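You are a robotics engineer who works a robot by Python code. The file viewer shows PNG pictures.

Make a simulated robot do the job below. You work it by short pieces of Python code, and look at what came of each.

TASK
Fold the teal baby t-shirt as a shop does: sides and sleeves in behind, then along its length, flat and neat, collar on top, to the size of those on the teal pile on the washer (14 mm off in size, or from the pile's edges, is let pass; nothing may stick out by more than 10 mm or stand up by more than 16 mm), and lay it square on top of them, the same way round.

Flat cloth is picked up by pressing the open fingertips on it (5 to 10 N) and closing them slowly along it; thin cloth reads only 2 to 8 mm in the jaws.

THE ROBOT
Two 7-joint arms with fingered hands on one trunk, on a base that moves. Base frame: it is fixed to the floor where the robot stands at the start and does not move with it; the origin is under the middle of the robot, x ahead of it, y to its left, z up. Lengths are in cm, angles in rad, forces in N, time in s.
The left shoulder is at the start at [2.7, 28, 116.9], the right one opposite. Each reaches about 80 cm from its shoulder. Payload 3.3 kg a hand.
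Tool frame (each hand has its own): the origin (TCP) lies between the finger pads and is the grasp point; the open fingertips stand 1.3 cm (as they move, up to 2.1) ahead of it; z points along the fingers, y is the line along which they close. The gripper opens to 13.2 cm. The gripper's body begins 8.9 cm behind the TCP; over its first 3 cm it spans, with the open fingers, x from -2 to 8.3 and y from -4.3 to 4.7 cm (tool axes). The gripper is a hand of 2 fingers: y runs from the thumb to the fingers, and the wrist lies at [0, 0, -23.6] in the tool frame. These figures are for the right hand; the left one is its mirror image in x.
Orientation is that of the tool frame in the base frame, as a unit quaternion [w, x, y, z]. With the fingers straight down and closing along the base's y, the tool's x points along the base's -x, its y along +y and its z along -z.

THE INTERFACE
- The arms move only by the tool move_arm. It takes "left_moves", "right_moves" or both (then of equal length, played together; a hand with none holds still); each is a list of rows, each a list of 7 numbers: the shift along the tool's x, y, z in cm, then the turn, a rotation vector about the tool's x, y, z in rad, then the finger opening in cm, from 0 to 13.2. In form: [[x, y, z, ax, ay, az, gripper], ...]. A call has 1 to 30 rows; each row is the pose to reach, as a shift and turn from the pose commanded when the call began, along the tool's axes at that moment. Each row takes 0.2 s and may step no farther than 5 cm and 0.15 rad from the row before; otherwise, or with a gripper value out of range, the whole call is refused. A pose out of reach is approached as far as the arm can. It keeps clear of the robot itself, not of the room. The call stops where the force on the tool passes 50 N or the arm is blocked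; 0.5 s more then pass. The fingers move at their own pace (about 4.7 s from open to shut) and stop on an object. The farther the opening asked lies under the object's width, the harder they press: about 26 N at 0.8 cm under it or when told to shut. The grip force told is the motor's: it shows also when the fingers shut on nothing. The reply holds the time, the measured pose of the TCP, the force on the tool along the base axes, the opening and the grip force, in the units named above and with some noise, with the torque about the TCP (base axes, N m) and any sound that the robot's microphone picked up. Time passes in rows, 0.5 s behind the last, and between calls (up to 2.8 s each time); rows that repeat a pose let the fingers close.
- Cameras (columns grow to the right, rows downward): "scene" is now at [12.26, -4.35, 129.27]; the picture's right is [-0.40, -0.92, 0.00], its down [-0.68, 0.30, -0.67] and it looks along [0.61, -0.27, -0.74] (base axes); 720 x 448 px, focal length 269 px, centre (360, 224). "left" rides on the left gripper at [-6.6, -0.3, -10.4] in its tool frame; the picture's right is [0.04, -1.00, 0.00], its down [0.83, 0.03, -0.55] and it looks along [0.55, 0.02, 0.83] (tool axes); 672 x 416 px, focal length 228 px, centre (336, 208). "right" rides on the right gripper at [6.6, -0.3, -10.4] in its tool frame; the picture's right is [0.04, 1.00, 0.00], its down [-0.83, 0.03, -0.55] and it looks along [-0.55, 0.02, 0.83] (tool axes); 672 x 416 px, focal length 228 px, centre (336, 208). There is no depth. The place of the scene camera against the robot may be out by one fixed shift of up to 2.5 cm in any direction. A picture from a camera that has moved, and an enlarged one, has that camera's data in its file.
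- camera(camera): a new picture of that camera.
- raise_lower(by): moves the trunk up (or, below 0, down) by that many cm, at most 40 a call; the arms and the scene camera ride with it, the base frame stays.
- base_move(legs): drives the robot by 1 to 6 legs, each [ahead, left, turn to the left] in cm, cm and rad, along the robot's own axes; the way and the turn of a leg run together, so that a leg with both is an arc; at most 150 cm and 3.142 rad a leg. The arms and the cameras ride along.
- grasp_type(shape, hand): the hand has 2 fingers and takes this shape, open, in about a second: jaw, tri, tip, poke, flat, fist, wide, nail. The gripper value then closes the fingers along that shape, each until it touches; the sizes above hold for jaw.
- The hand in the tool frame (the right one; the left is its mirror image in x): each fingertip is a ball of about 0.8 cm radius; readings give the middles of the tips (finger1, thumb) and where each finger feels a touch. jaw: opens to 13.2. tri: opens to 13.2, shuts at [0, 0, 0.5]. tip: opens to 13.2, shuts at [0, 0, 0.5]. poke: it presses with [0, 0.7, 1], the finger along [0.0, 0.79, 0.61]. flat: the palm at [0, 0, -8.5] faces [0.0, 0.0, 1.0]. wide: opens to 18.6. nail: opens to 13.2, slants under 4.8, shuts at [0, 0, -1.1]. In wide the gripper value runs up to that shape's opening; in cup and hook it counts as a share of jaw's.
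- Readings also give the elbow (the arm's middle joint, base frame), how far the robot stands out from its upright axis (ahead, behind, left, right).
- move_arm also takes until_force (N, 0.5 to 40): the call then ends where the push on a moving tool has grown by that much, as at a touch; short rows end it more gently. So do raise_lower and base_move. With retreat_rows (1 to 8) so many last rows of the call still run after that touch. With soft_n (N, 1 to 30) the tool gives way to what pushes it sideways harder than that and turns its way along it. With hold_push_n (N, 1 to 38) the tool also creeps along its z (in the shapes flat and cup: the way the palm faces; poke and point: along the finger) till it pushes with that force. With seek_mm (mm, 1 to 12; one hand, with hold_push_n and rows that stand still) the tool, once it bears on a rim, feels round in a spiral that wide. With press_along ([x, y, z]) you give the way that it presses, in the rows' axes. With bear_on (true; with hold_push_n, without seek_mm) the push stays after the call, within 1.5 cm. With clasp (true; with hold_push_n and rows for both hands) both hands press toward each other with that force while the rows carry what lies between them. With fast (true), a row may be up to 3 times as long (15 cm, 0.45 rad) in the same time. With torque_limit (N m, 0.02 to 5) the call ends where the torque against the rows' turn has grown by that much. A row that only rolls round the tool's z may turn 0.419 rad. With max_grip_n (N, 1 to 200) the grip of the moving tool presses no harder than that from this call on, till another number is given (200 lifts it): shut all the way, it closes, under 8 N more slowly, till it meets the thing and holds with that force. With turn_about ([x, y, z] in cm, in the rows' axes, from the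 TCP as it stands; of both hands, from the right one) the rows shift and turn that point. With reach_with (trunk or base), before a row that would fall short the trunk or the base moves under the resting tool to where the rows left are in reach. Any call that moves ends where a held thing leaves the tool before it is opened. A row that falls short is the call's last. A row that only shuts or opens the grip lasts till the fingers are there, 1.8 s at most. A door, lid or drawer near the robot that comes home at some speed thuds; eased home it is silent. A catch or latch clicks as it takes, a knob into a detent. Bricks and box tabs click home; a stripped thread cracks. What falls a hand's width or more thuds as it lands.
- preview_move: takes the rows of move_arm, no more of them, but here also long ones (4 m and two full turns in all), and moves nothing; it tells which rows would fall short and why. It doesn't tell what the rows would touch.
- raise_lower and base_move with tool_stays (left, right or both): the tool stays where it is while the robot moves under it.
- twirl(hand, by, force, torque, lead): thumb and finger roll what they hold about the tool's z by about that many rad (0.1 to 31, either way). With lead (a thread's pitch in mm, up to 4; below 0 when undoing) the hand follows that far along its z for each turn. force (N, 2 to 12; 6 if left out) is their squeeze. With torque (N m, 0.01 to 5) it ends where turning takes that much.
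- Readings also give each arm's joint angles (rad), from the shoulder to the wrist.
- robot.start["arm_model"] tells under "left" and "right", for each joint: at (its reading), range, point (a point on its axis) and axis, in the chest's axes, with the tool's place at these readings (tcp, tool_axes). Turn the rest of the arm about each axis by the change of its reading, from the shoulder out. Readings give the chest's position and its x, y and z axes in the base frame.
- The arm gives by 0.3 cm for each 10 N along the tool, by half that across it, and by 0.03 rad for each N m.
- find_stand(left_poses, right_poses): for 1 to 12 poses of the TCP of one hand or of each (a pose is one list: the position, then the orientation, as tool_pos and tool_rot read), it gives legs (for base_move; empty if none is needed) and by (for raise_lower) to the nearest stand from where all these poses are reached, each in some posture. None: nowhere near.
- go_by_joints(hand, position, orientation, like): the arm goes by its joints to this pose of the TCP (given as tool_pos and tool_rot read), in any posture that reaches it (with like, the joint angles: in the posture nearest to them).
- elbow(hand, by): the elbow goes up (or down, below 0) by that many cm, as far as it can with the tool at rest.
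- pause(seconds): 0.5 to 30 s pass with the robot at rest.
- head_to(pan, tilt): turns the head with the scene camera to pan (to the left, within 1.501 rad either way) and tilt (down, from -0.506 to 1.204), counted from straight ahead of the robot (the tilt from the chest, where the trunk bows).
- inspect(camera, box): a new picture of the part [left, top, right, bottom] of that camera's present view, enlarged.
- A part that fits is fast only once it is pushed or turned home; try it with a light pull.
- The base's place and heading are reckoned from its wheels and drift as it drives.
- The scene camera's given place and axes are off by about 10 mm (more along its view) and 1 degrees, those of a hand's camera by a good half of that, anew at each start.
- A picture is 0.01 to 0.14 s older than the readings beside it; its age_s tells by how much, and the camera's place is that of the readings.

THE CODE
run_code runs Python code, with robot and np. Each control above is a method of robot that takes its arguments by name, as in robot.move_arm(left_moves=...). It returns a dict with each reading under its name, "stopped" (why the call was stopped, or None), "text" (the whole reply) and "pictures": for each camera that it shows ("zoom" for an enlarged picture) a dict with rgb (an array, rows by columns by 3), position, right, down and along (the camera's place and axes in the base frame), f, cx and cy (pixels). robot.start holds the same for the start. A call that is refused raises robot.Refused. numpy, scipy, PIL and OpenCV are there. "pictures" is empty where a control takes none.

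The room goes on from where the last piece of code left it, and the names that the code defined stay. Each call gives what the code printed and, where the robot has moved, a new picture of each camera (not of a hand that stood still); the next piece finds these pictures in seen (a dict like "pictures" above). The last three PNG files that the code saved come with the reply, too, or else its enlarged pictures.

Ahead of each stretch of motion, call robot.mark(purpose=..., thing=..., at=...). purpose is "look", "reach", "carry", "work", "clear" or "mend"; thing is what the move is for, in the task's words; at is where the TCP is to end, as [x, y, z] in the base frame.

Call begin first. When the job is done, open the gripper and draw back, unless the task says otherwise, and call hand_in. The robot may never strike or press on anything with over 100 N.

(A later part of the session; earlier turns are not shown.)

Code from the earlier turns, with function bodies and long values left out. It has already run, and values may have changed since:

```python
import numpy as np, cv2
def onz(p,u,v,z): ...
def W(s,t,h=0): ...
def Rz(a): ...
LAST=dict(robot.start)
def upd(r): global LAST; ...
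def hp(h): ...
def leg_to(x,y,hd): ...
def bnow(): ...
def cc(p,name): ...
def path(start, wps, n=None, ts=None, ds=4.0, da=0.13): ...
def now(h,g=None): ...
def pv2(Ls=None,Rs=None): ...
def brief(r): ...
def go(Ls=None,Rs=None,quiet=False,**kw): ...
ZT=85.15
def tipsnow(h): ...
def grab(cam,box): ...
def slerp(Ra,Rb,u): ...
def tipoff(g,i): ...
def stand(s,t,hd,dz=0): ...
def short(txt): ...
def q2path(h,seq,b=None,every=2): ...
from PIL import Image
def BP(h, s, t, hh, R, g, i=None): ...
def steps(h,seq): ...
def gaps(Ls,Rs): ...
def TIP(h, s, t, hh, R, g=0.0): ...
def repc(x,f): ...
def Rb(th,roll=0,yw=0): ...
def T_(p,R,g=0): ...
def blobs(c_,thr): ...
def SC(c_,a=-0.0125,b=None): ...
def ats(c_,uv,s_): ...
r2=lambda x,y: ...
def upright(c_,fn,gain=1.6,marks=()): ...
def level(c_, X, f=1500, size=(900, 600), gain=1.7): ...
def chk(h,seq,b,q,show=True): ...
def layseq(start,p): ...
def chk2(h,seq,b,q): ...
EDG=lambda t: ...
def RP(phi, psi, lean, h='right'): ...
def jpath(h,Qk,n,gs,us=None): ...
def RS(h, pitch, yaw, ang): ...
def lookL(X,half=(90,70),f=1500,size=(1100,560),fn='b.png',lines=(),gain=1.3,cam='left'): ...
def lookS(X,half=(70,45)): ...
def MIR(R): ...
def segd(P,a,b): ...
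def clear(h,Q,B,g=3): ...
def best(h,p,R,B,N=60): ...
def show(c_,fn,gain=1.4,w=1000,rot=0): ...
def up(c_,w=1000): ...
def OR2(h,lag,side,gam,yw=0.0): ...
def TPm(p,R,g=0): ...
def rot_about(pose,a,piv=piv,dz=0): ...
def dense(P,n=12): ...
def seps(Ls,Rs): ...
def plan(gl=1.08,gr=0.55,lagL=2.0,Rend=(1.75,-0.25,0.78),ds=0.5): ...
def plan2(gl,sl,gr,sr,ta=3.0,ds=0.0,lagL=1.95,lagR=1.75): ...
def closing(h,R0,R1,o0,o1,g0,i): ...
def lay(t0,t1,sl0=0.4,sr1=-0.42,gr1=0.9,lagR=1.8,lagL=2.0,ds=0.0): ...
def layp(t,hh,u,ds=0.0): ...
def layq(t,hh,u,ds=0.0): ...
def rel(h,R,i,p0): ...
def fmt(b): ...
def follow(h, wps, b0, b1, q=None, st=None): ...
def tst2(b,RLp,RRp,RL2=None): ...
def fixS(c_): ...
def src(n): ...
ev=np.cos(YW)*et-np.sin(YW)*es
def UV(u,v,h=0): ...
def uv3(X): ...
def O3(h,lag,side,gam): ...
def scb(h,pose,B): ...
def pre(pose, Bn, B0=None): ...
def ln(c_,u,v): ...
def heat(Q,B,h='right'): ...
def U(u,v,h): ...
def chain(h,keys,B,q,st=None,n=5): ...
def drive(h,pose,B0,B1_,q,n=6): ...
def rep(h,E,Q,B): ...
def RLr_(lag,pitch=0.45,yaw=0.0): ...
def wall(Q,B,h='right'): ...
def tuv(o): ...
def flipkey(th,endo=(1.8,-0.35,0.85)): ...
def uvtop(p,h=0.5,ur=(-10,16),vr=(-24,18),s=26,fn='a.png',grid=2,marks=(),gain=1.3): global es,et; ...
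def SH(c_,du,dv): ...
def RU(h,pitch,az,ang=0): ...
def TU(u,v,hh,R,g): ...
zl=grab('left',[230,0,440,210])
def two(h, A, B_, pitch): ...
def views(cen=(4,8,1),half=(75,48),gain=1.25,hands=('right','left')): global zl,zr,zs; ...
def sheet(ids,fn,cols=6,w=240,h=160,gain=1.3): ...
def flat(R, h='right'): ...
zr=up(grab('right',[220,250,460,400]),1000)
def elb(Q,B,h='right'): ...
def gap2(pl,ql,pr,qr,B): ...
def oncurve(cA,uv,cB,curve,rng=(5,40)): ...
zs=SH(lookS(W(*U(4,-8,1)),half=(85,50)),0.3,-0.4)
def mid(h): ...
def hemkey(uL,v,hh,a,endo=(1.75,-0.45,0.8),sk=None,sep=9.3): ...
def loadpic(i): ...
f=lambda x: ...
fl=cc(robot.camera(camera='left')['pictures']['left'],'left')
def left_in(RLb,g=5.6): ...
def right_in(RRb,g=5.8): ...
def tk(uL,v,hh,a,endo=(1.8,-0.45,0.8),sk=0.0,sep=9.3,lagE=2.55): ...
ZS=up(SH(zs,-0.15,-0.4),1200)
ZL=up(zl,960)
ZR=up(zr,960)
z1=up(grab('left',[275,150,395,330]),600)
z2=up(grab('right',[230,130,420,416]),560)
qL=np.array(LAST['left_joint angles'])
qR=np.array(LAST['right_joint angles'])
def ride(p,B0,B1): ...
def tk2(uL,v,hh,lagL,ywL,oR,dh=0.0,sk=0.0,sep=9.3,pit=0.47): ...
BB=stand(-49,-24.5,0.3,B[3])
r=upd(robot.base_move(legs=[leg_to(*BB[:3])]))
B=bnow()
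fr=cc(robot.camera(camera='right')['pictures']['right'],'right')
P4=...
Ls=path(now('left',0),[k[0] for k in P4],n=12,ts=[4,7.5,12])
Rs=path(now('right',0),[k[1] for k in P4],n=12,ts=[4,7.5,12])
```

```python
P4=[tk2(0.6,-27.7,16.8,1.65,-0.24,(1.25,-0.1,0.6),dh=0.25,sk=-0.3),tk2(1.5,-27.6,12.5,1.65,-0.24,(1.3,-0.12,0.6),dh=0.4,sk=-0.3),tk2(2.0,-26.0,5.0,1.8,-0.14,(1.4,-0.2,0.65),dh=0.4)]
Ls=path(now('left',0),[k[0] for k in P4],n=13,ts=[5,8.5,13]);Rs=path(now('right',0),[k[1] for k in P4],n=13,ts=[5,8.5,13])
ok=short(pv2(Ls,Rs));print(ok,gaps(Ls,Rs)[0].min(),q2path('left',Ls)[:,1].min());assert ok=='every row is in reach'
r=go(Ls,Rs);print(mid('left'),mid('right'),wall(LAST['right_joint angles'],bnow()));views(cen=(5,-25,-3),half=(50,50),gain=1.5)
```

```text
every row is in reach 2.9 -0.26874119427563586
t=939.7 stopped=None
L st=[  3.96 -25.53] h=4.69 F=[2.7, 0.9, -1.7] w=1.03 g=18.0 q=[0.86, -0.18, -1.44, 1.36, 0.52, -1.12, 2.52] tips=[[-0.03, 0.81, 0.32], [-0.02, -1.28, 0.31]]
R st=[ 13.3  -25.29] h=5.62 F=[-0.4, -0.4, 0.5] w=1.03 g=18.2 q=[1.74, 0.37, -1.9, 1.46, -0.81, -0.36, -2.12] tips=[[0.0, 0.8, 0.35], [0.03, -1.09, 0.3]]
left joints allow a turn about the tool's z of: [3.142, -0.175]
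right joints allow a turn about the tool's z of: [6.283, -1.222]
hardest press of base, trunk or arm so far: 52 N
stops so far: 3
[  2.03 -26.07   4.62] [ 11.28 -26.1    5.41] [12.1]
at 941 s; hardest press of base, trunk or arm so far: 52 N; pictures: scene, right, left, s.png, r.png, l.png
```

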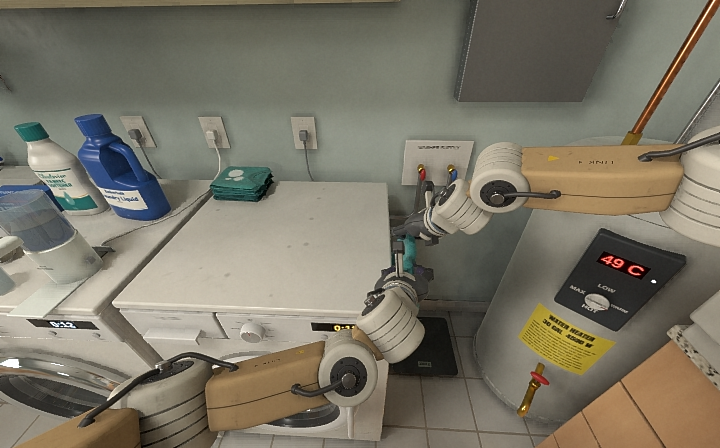

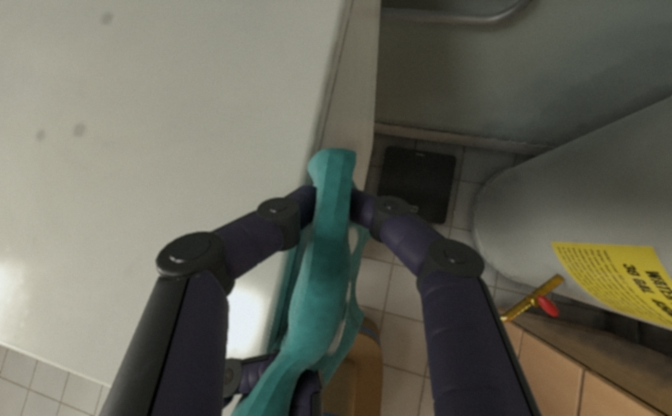

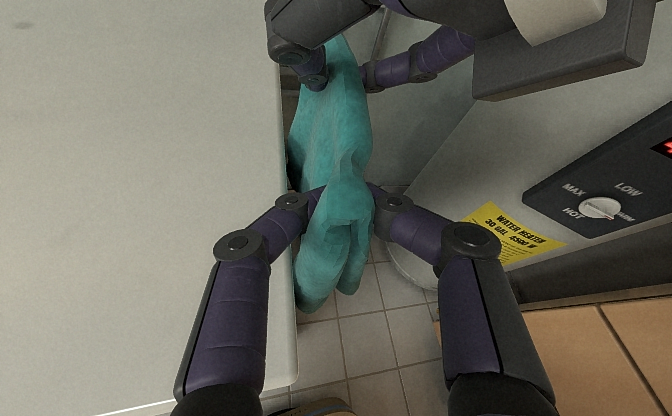

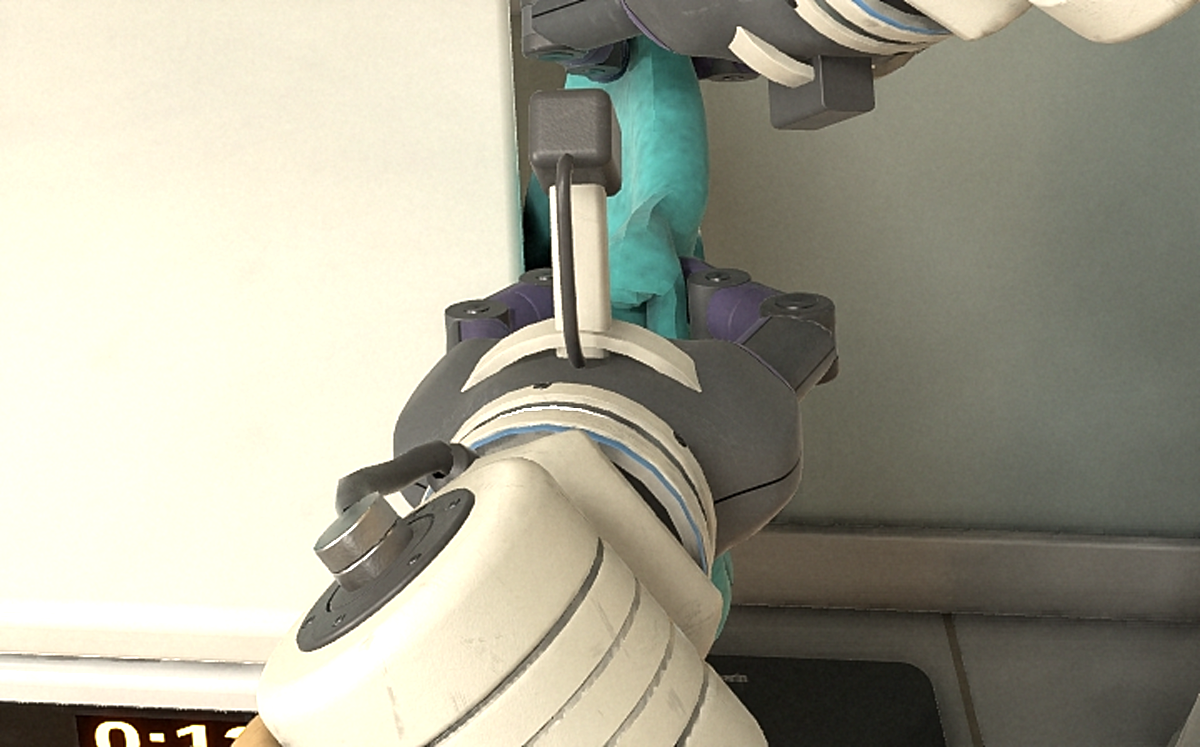

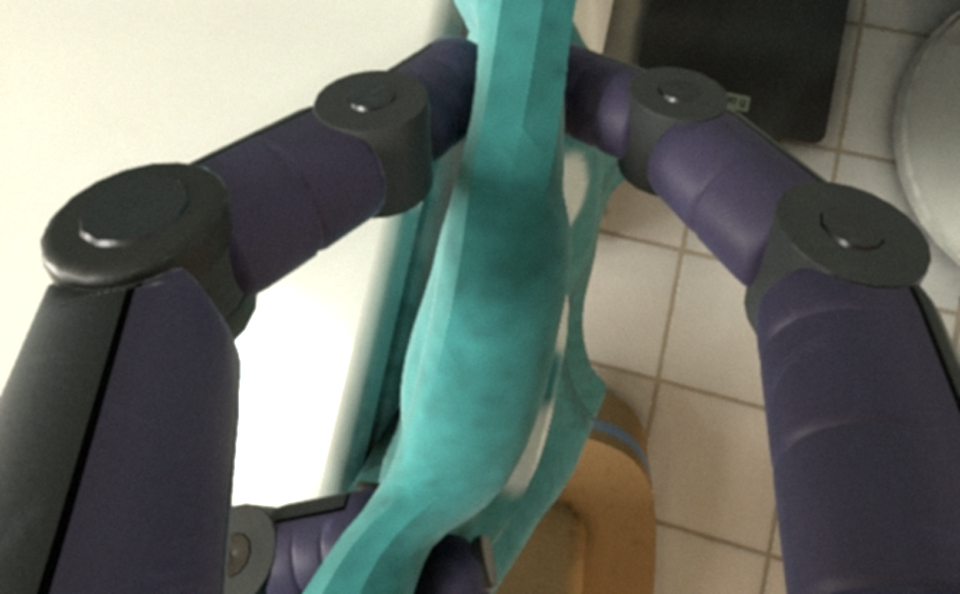

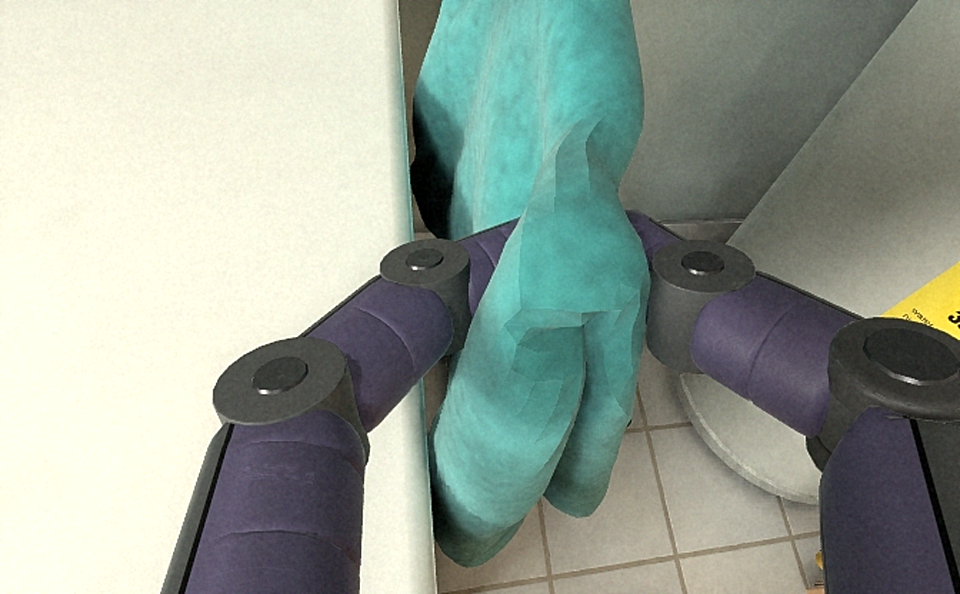

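```python
P5=[tk2(2.0,-24.8,3.4,1.95,-0.12,(1.5,-0.27,0.68),dh=0.3,sk=-0.1),tk2(2.0,-22.0,2.9,2.15,-0.06,(1.68,-0.38,0.75),dh=0.12,sk=-0.3),tk2(2.0,-17.5,2.7,2.35,0,(1.82,-0.46,0.8),sk=-0.4),tk2(2.0,-13.5,2.7,2.35,0,(1.82,-0.46,0.8),sk=-0.4)]
ts=[2.5,6,11,15];Ls=path(now('left',0),[k[0] for k in P5],n=15,ts=ts);Rs=path(now('right',0),[k[1] for k in P5],n=15,ts=ts)
ok=short(pv2(Ls,Rs));gp=gaps(Ls,Rs);print(ok,gp,q2path('left',Ls)[:,1].min(),q2path('right',Rs)[:,1].min());assert ok=='every row is in reach' and gp[1]['left'].min()>0.6 and gp[0].min()>0.9
r=go(Ls,Rs);print(mid('left'),mid('right'));views(cen=(5,-20,0),half=(55,45),gain=1.5)
```

```text
every row is in reach (array([2.9, 2.9, 2.8, 2.6, 2.4, 2.1, 1.9, 1.7, 1.5, 1.4, 1.2, 1.2, 1.2,
       1.2, 1.2]), {'left': array([2.5, 1.9, 1.6, 1.5, 1.3, 1.2, 1.2, 1.1, 1.1, 1. , 1. , 1. , 1. ,
       1. , 1. ]), 'right': array([3.4, 2.8, 2.5, 2.3, 2.1, 1.9, 1.8, 1.7, 1.6, 1.5, 1.5, 1.5, 1.5,
       1.5, 1.5])}) -0.1858524443369606 -0.19569519458152984
t=947.5 stopped=None
L st=[  2.78 -13.51] h=2.59 F=[2.7, 1.1, -1.8] w=1.01 g=17.9 q=[0.65, 0.0, -1.27, 1.58, 0.88, -1.07, 2.58] tips=[[-0.03, 0.81, 0.32], [-0.02, -1.28, 0.31]]
R st=[ 12.3  -12.22] h=2.99 F=[-0.7, -0.2, 0.5] w=1.01 g=18.2 q=[1.66, -0.19, -2.04, 0.93, -0.84, -0.37, -2.4] tips=[[0.0, 0.8, 0.35], [0.03, -1.09, 0.3]]
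left joints allow a turn about the tool's z of: [0.873, -0.524]
right joints allow a turn about the tool's z of: [5.061, -0.873]
hardest press of base, trunk or arm so far: 52 N
stops so far: 3
[  1.98 -13.88   2.61] [ 11.38 -13.04   2.74]
at 948 s; hardest press of base, trunk or arm so far: 52 N; pictures: scene, right, left, s.png, r.png, l.png
```

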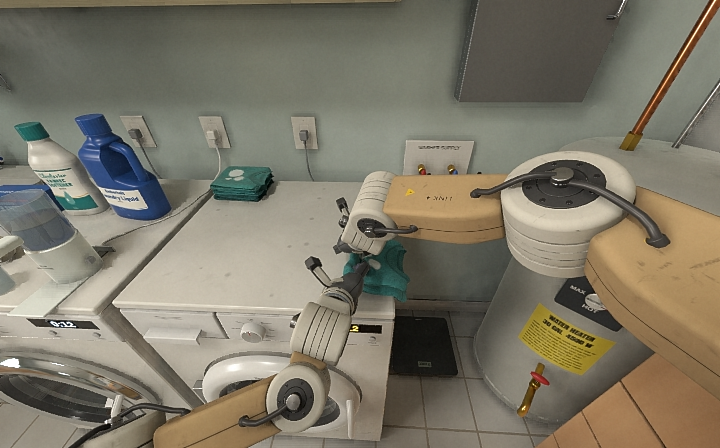

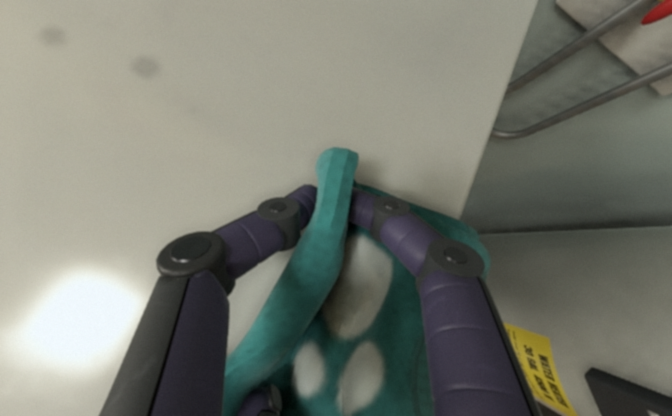

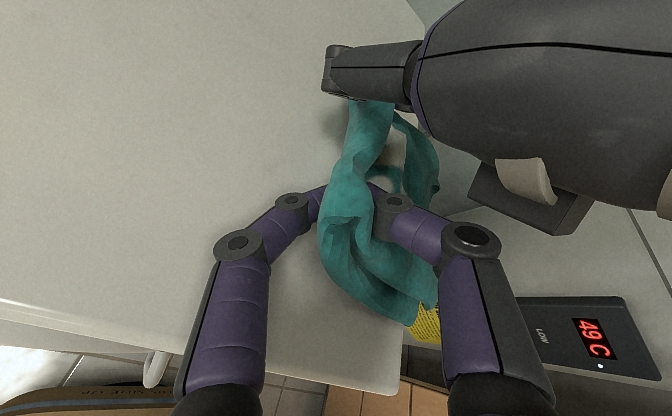

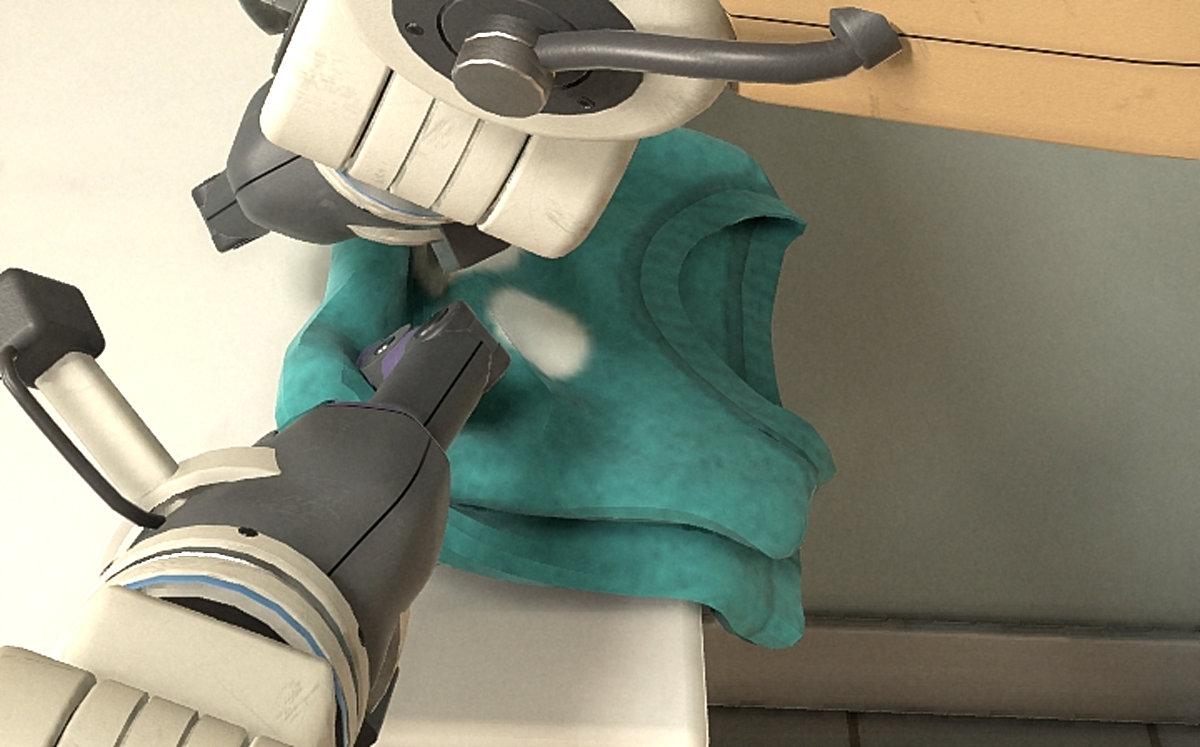

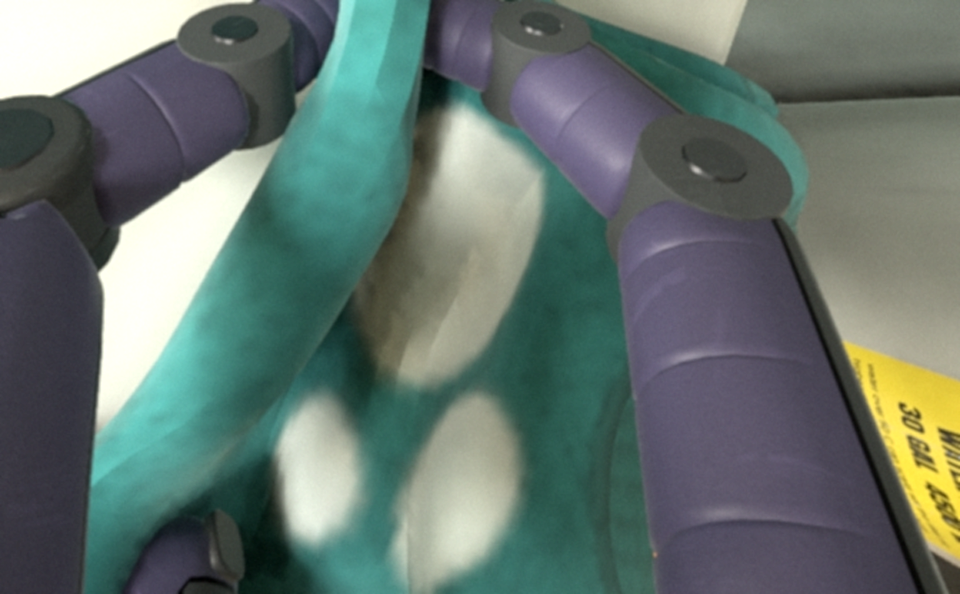

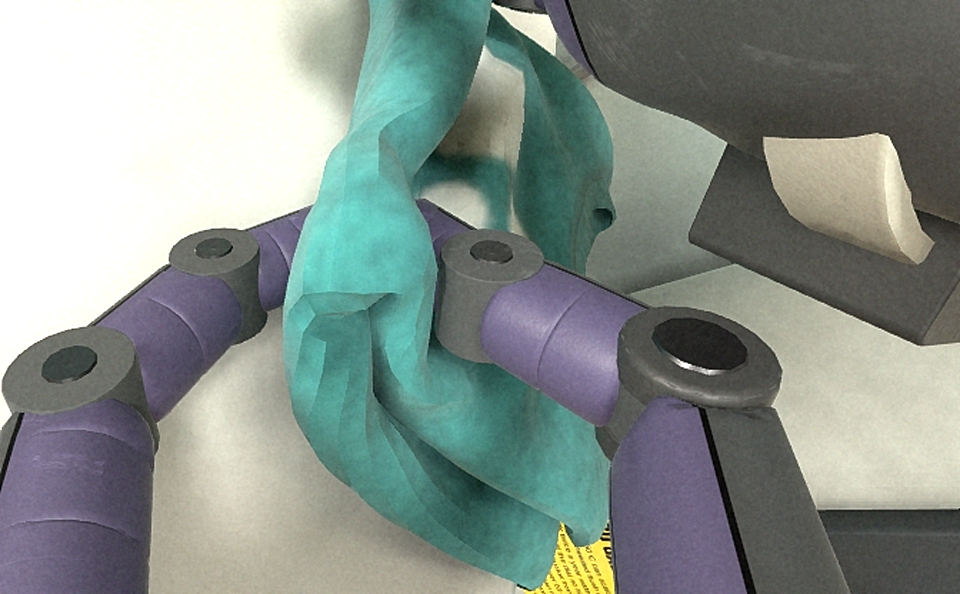

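```python
x0,y0,h0=LAST['robot x, y, heading'];d2=13*ev
r=upd(robot.base_move(legs=[leg_to(x0+d2[0],y0+d2[1],h0)]));brief(r);print(bnow(),mid('left'),mid('right'))
views(cen=(6,-8,1.5),half=(60,45),gain=1.4)
uvtop(SH(zs,-0.15,-0.4),h=1.2,ur=(-6,18),vr=(-22,6),s=34,fn='l.png',grid=2)
fr=cc(robot.camera(camera='right')['pictures']['right'],'right');uvtop(fr,h=1.2,ur=(-6,18),vr=(-22,6),s=34,fn='r.png',grid=2)
```

```text
t=949.2 stopped=None
L st=[ 1.69 -0.35] h=2.65 F=[2.5, 1.1, -2.1] w=1.01 g=18.3 q=[0.64, 0.0, -1.26, 1.59, 0.87, -1.06, 2.59] tips=[[-0.03, 0.81, 0.32], [-0.02, -1.28, 0.31]]
R st=[11.21  0.97] h=2.97 F=[-0.5, -0.1, 0.5] w=1.01 g=18.3 q=[1.66, -0.2, -2.04, 0.92, -0.84, -0.36, -2.41] tips=[[0.0, 0.8, 0.35], [0.03, -1.09, 0.3]]
hardest press of base, trunk or arm so far: 52 N
stops so far: 3
(-3.61, -32.58, 0.303, 0.22999999999998977) [ 2.   -0.67  2.67] [11.42  0.2   2.71]
at 951 s; hardest press of base, trunk or arm so far: 52 N; pictures: scene, right, left, s.png, l.png, r.png
```

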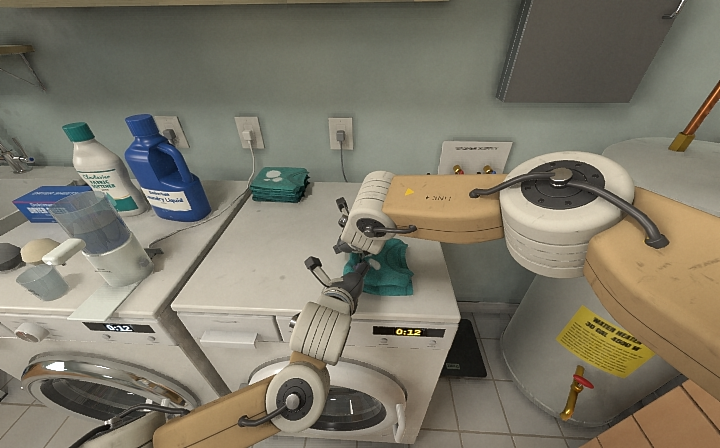

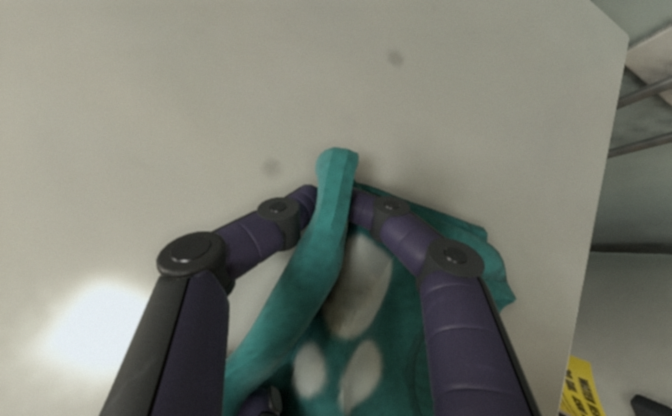

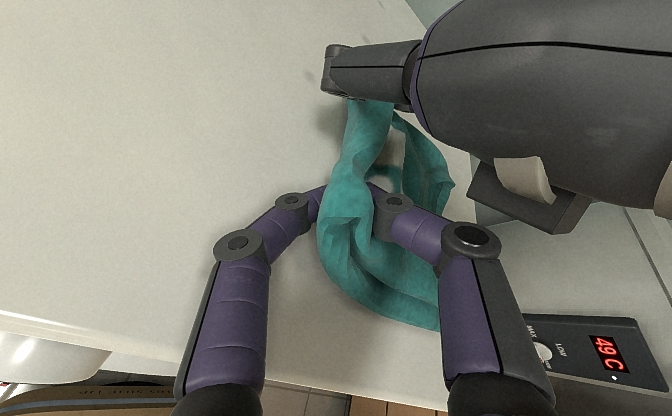

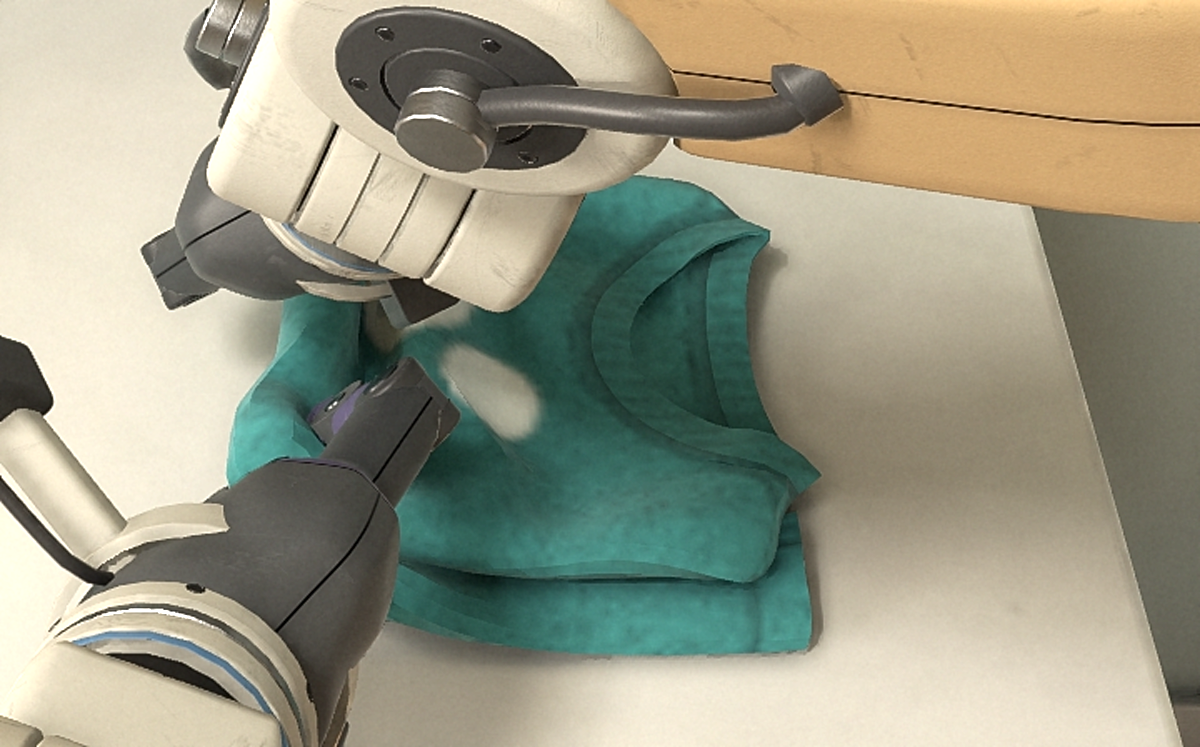

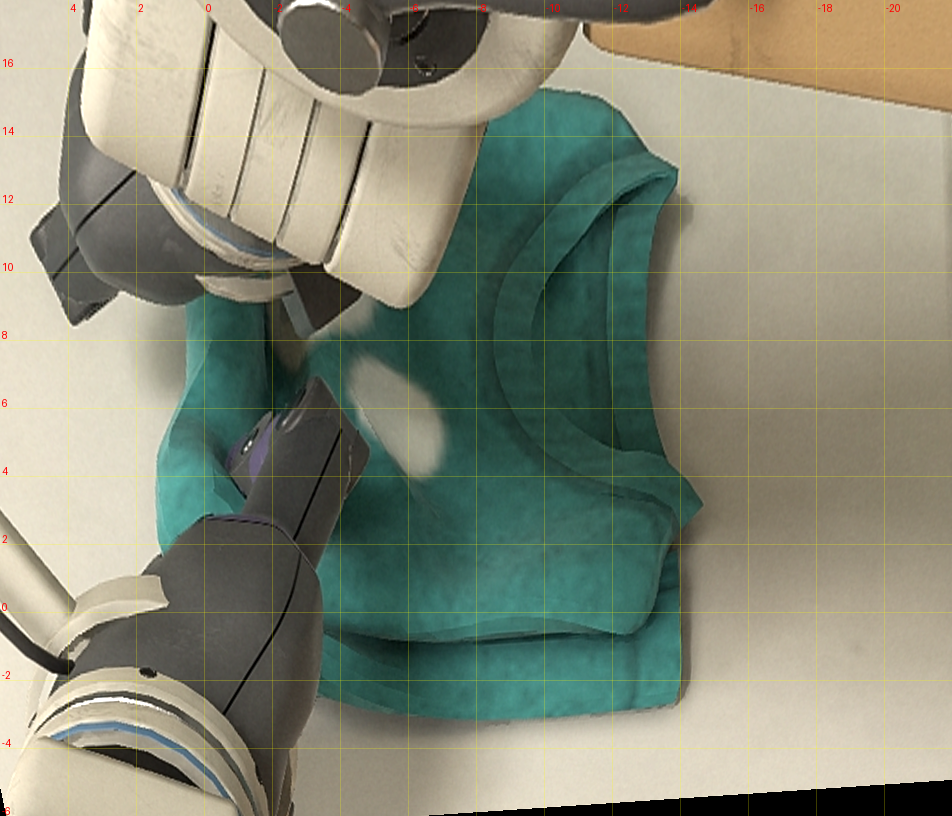

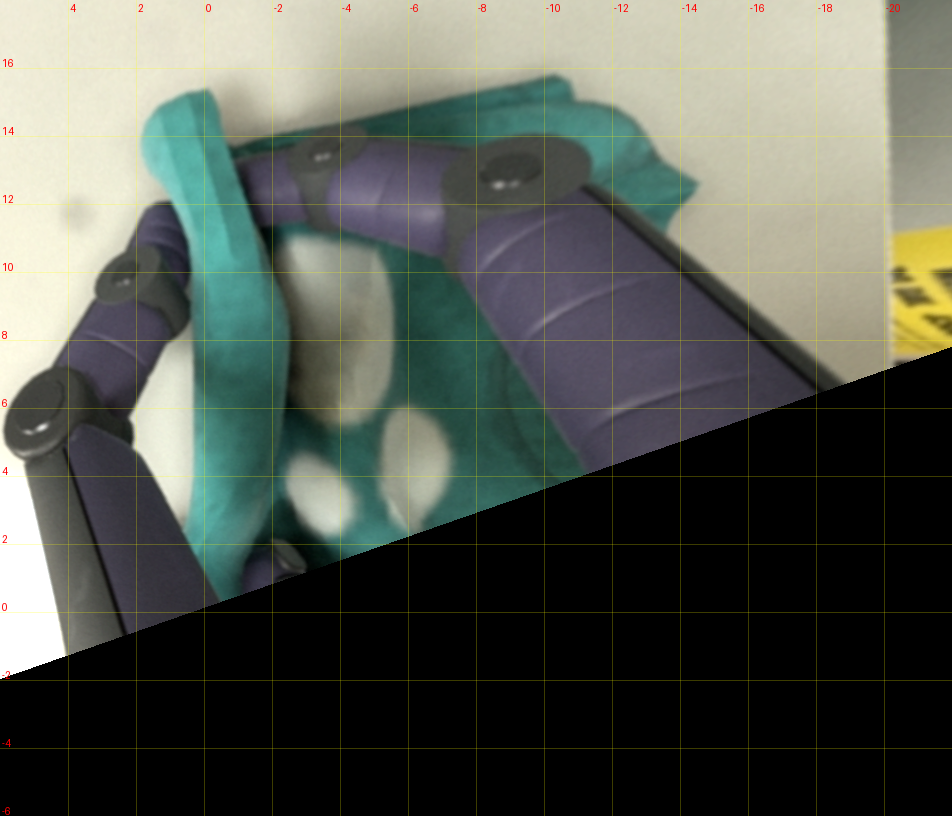

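```python
RLe=hp('left')[1];RRe=hp('right')[1];RLf=RLr_(1.62,0.6,0.0);RRf=O3('right',1.45,-0.42,0.7)
l1=uv3(tipsnow('left')[1]);r0=uv3(tipsnow('right')[0]);print(l1,r0)
wl=[(0.05,-0.1,0.7,1.6,0.1),(0.1,-0.2,1.2,2.0,0.28),(0.15,-0.4,1.7,2.4,0.46),(0.35,-0.65,2.2,2.6,0.64),(0.7,-0.85,2.6,2.6,0.82),(1.1,-0.95,2.6,2.6,0.96),(1.5,-0.9,2.6,2.6,1),(1.6,0.3,2.6,2.6,1),(1.0,2.6,2.6,2.6,1)]
wr=[(0.05,0.05,0.7,1.6),(0.1,0.0,1.2,2.0),(0.2,-0.05,1.7,2.4),(0.45,-0.15,2.2,2.6),(0.8,-0.25,2.6,2.6),(1.2,-0.35,2.6,2.6),(1.6,-0.3,2.6,2.6),(1.7,0.9,2.6,2.6),(0.8,3.2,2.6,2.6)]
Ls=[BP('left',*U(l1[0],l1[1]+dv,l1[2]+dh),slerp(RLe,RLf,a_),ge,1)[:2]+(gc,) for dv,dh,ge,gc,a_ in wl]
Rs=[BP('right',*U(r0[0],r0[1]+dv,r0[2]+dh),slerp(RRe,RRf,min(1,(i+1)/6)),ge,0)[:2]+(gc,) for i,(dv,dh,ge,gc) in enumerate(wr)]
# then both draw off so that their cameras see the whole packet
Ls+=path(Ls[-1],[TU(-4.5,-4.5,8.0,RLr_(1.55,0.65,0.0),2.6)],n=5);Rs+=path(Rs[-1],[TU(12.5,-9,9.0,O3('right',1.25,-0.25,0.5),2.6)],n=5)
print([uv3(p+R@tipoff(w[2],0)).tolist() for (p,R,g),w in zip(Ls,wl)])
ok=short(pv2(Ls,Rs));gp=gaps(Ls,Rs);print(ok,steps('left',Ls),gp,q2path('right',Rs)[:,1].min())
assert ok=='every row is in reach' and gp[1]['left'].min()>0.3 and steps('left',Ls)[1]<0.148
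robot.mark(purpose='clear',thing='teal baby t-shirt (fold)',at=[float(x) for x in Rs[-1][0]])
r=go(Ls,Rs)
def tops(cen,ur,vr,h=1.2,half=(62,46),s=34,gain=1.35):
    global zs,fl,fr
    zs=SH(lookS(W(*U(*cen)),half=half),0.15,-0.8);Image.fromarray(np.clip(up(zs,1200)['rgb']*gain,0,255).astype('u1')).save('s.png')
    fr=cc(robot.camera(camera='right')['pictures']['right'],'right');uvtop(fr,h=h,ur=ur,vr=vr,s=s,fn='r.png',grid=2,gain=gain)
    fl=cc(robot.camera(camera='left')['pictures']['left'],'left');uvtop(fl,h=h,ur=ur,vr=vr,s=s,fn='l.png',grid=2,gain=gain)
tops((6,-6,1.5),(-6,18),(-20,6))
```

```text
[ 2.26 -1.44  3.32] [11.85 -0.63  2.9 ]
[[1.72, 0.41, 1.9], [1.74, 1.06, 1.78], [1.83, 1.74, 1.68], [1.99, 2.56, 1.66], [2.22, 3.41, 1.82], [2.44, 3.85, 2.09], [2.5, 4.25, 2.25], [2.5, 4.35, 3.45], [2.5, 3.75, 5.75]]
every row is in reach (np.float64(2.38), np.float64(0.133)) (array([ 1.1,  1.4,  1.7,  1.2,  0.8,  0.5,  0.3,  0.3,  0.6,  2.3,  4.3,
        6.4,  8.6, 10.8]), {'left': array([0.7, 0.6, 0.6, 0.7, 0.9, 1.2, 1.3, 2.5, 4.8, 5.3, 5.7, 6.2, 6.6,
       7. ]), 'right': array([1.6, 1.6, 1.7, 1.8, 1.7, 1.6, 1.7, 2.9, 5.2, 5.6, 6.1, 6.5, 6.9,
       7.4])}) -0.1794930862181677
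t=956.2 stopped=None
L st=[-4.43 -4.93] h=8.26 F=[1.5, 1.0, -2.0] w=2.64 g=0.0 q=[0.98, 0.02, -1.45, 1.86, 0.5, -1.68, 2.38] tips=[[0.01, 2.25, 0.55], [0.02, -2.25, 0.43]]
R st=[12.97 -8.14] h=9.33 F=[-0.1, 0.0, 0.5] w=2.60 g=0.1 q=[1.75, 0.31, -1.79, 1.22, -0.83, -0.05, -2.23] tips=[[0.02, 2.11, 0.47], [0.04, -2.22, 0.46]]
left joints allow a turn about the tool's z of: [4.189, -1.222]
right joints allow a turn about the tool's z of: [6.283, -1.222]
hardest press of base, trunk or arm so far: 52 N
stops so far: 3
at 956 s; hardest press of base, trunk or arm so far: 52 N; pictures: scene, right, left, s.png, r.png, l.png
```

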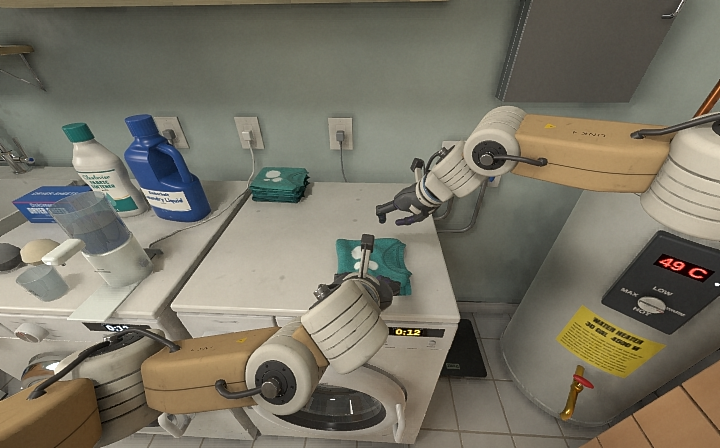

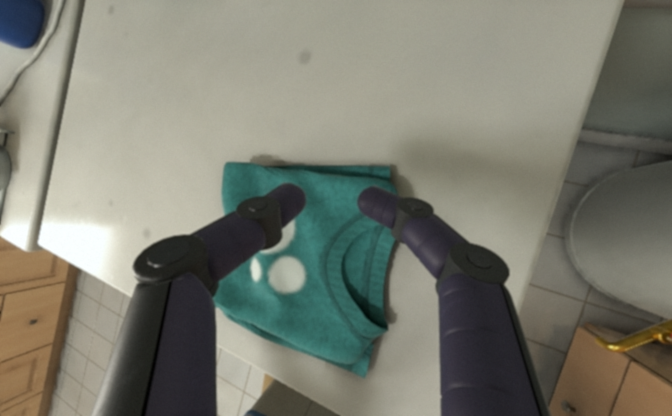

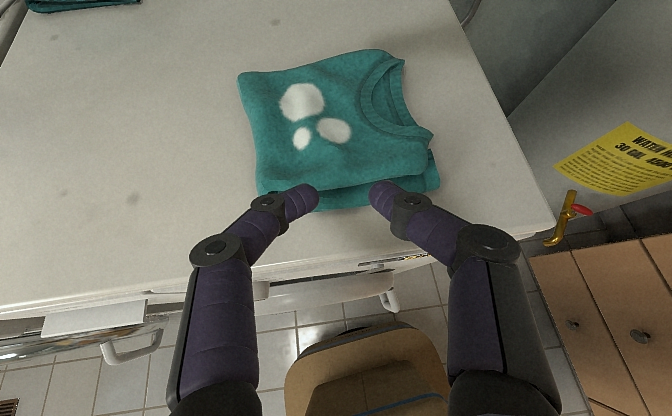

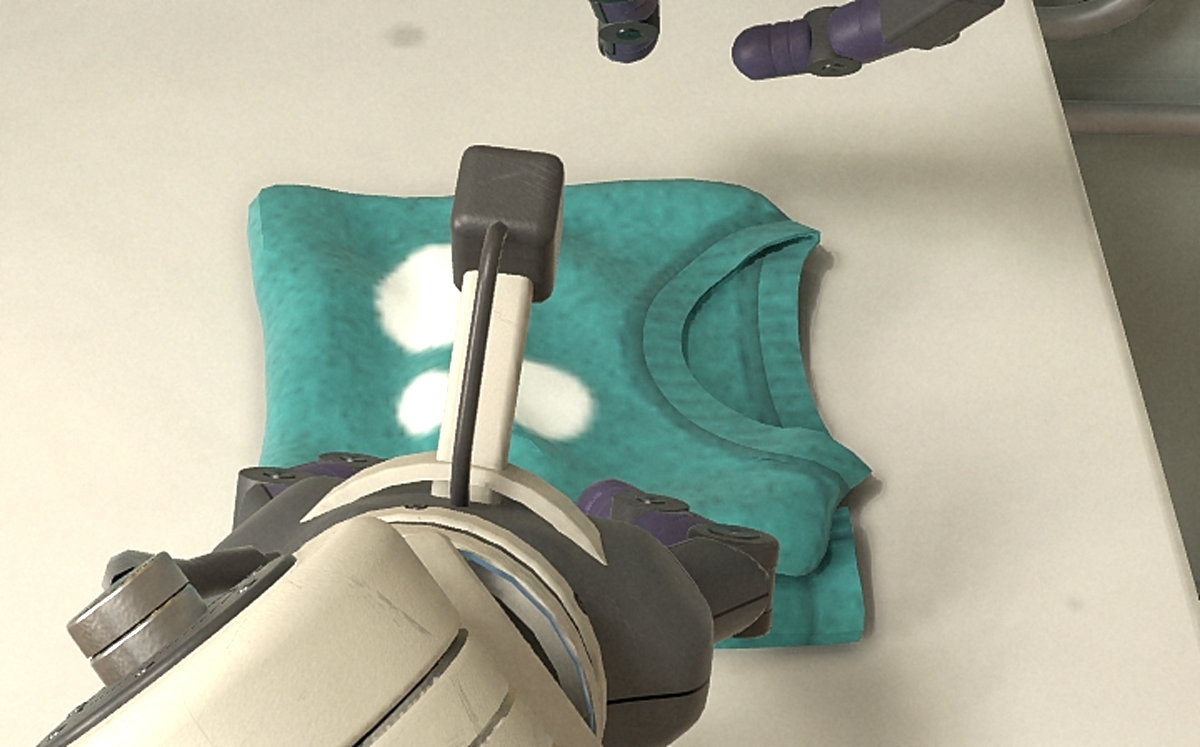

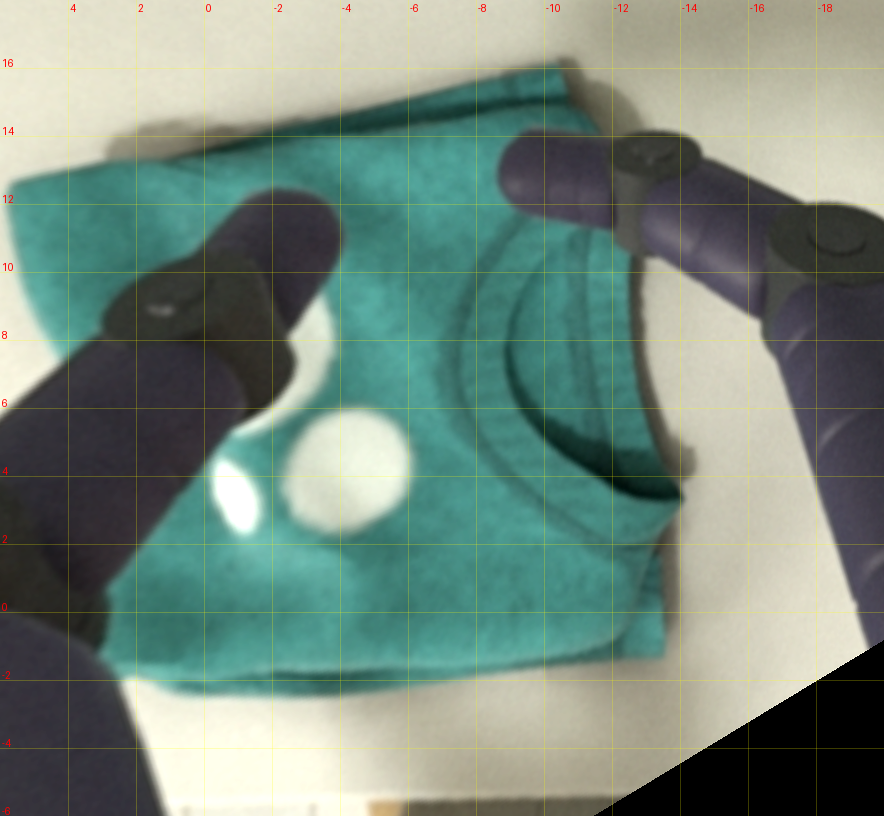

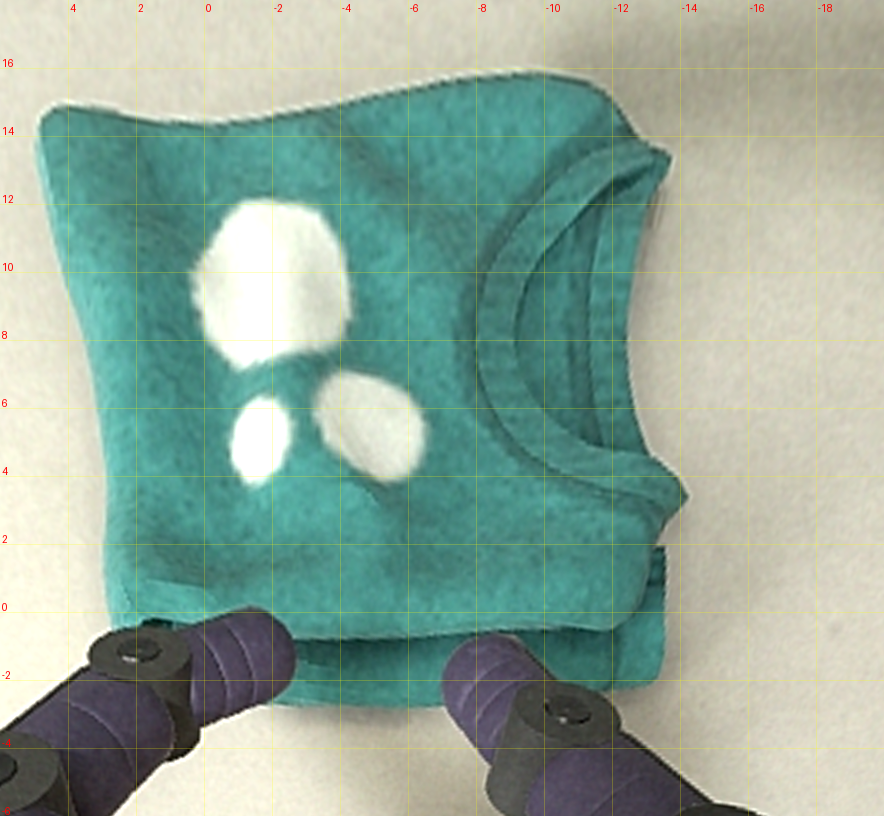

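```python
tops((6,-5,1),(-8,22),(-22,10),h=1.3)
print(mid('left'),mid('right'))
```

```text
[-4.46 -4.56  7.95] [12.46 -8.97  9.  ]
at 956 s; hardest press of base, trunk or arm so far: 52 N; pictures: s.png, r.png, l.png
```

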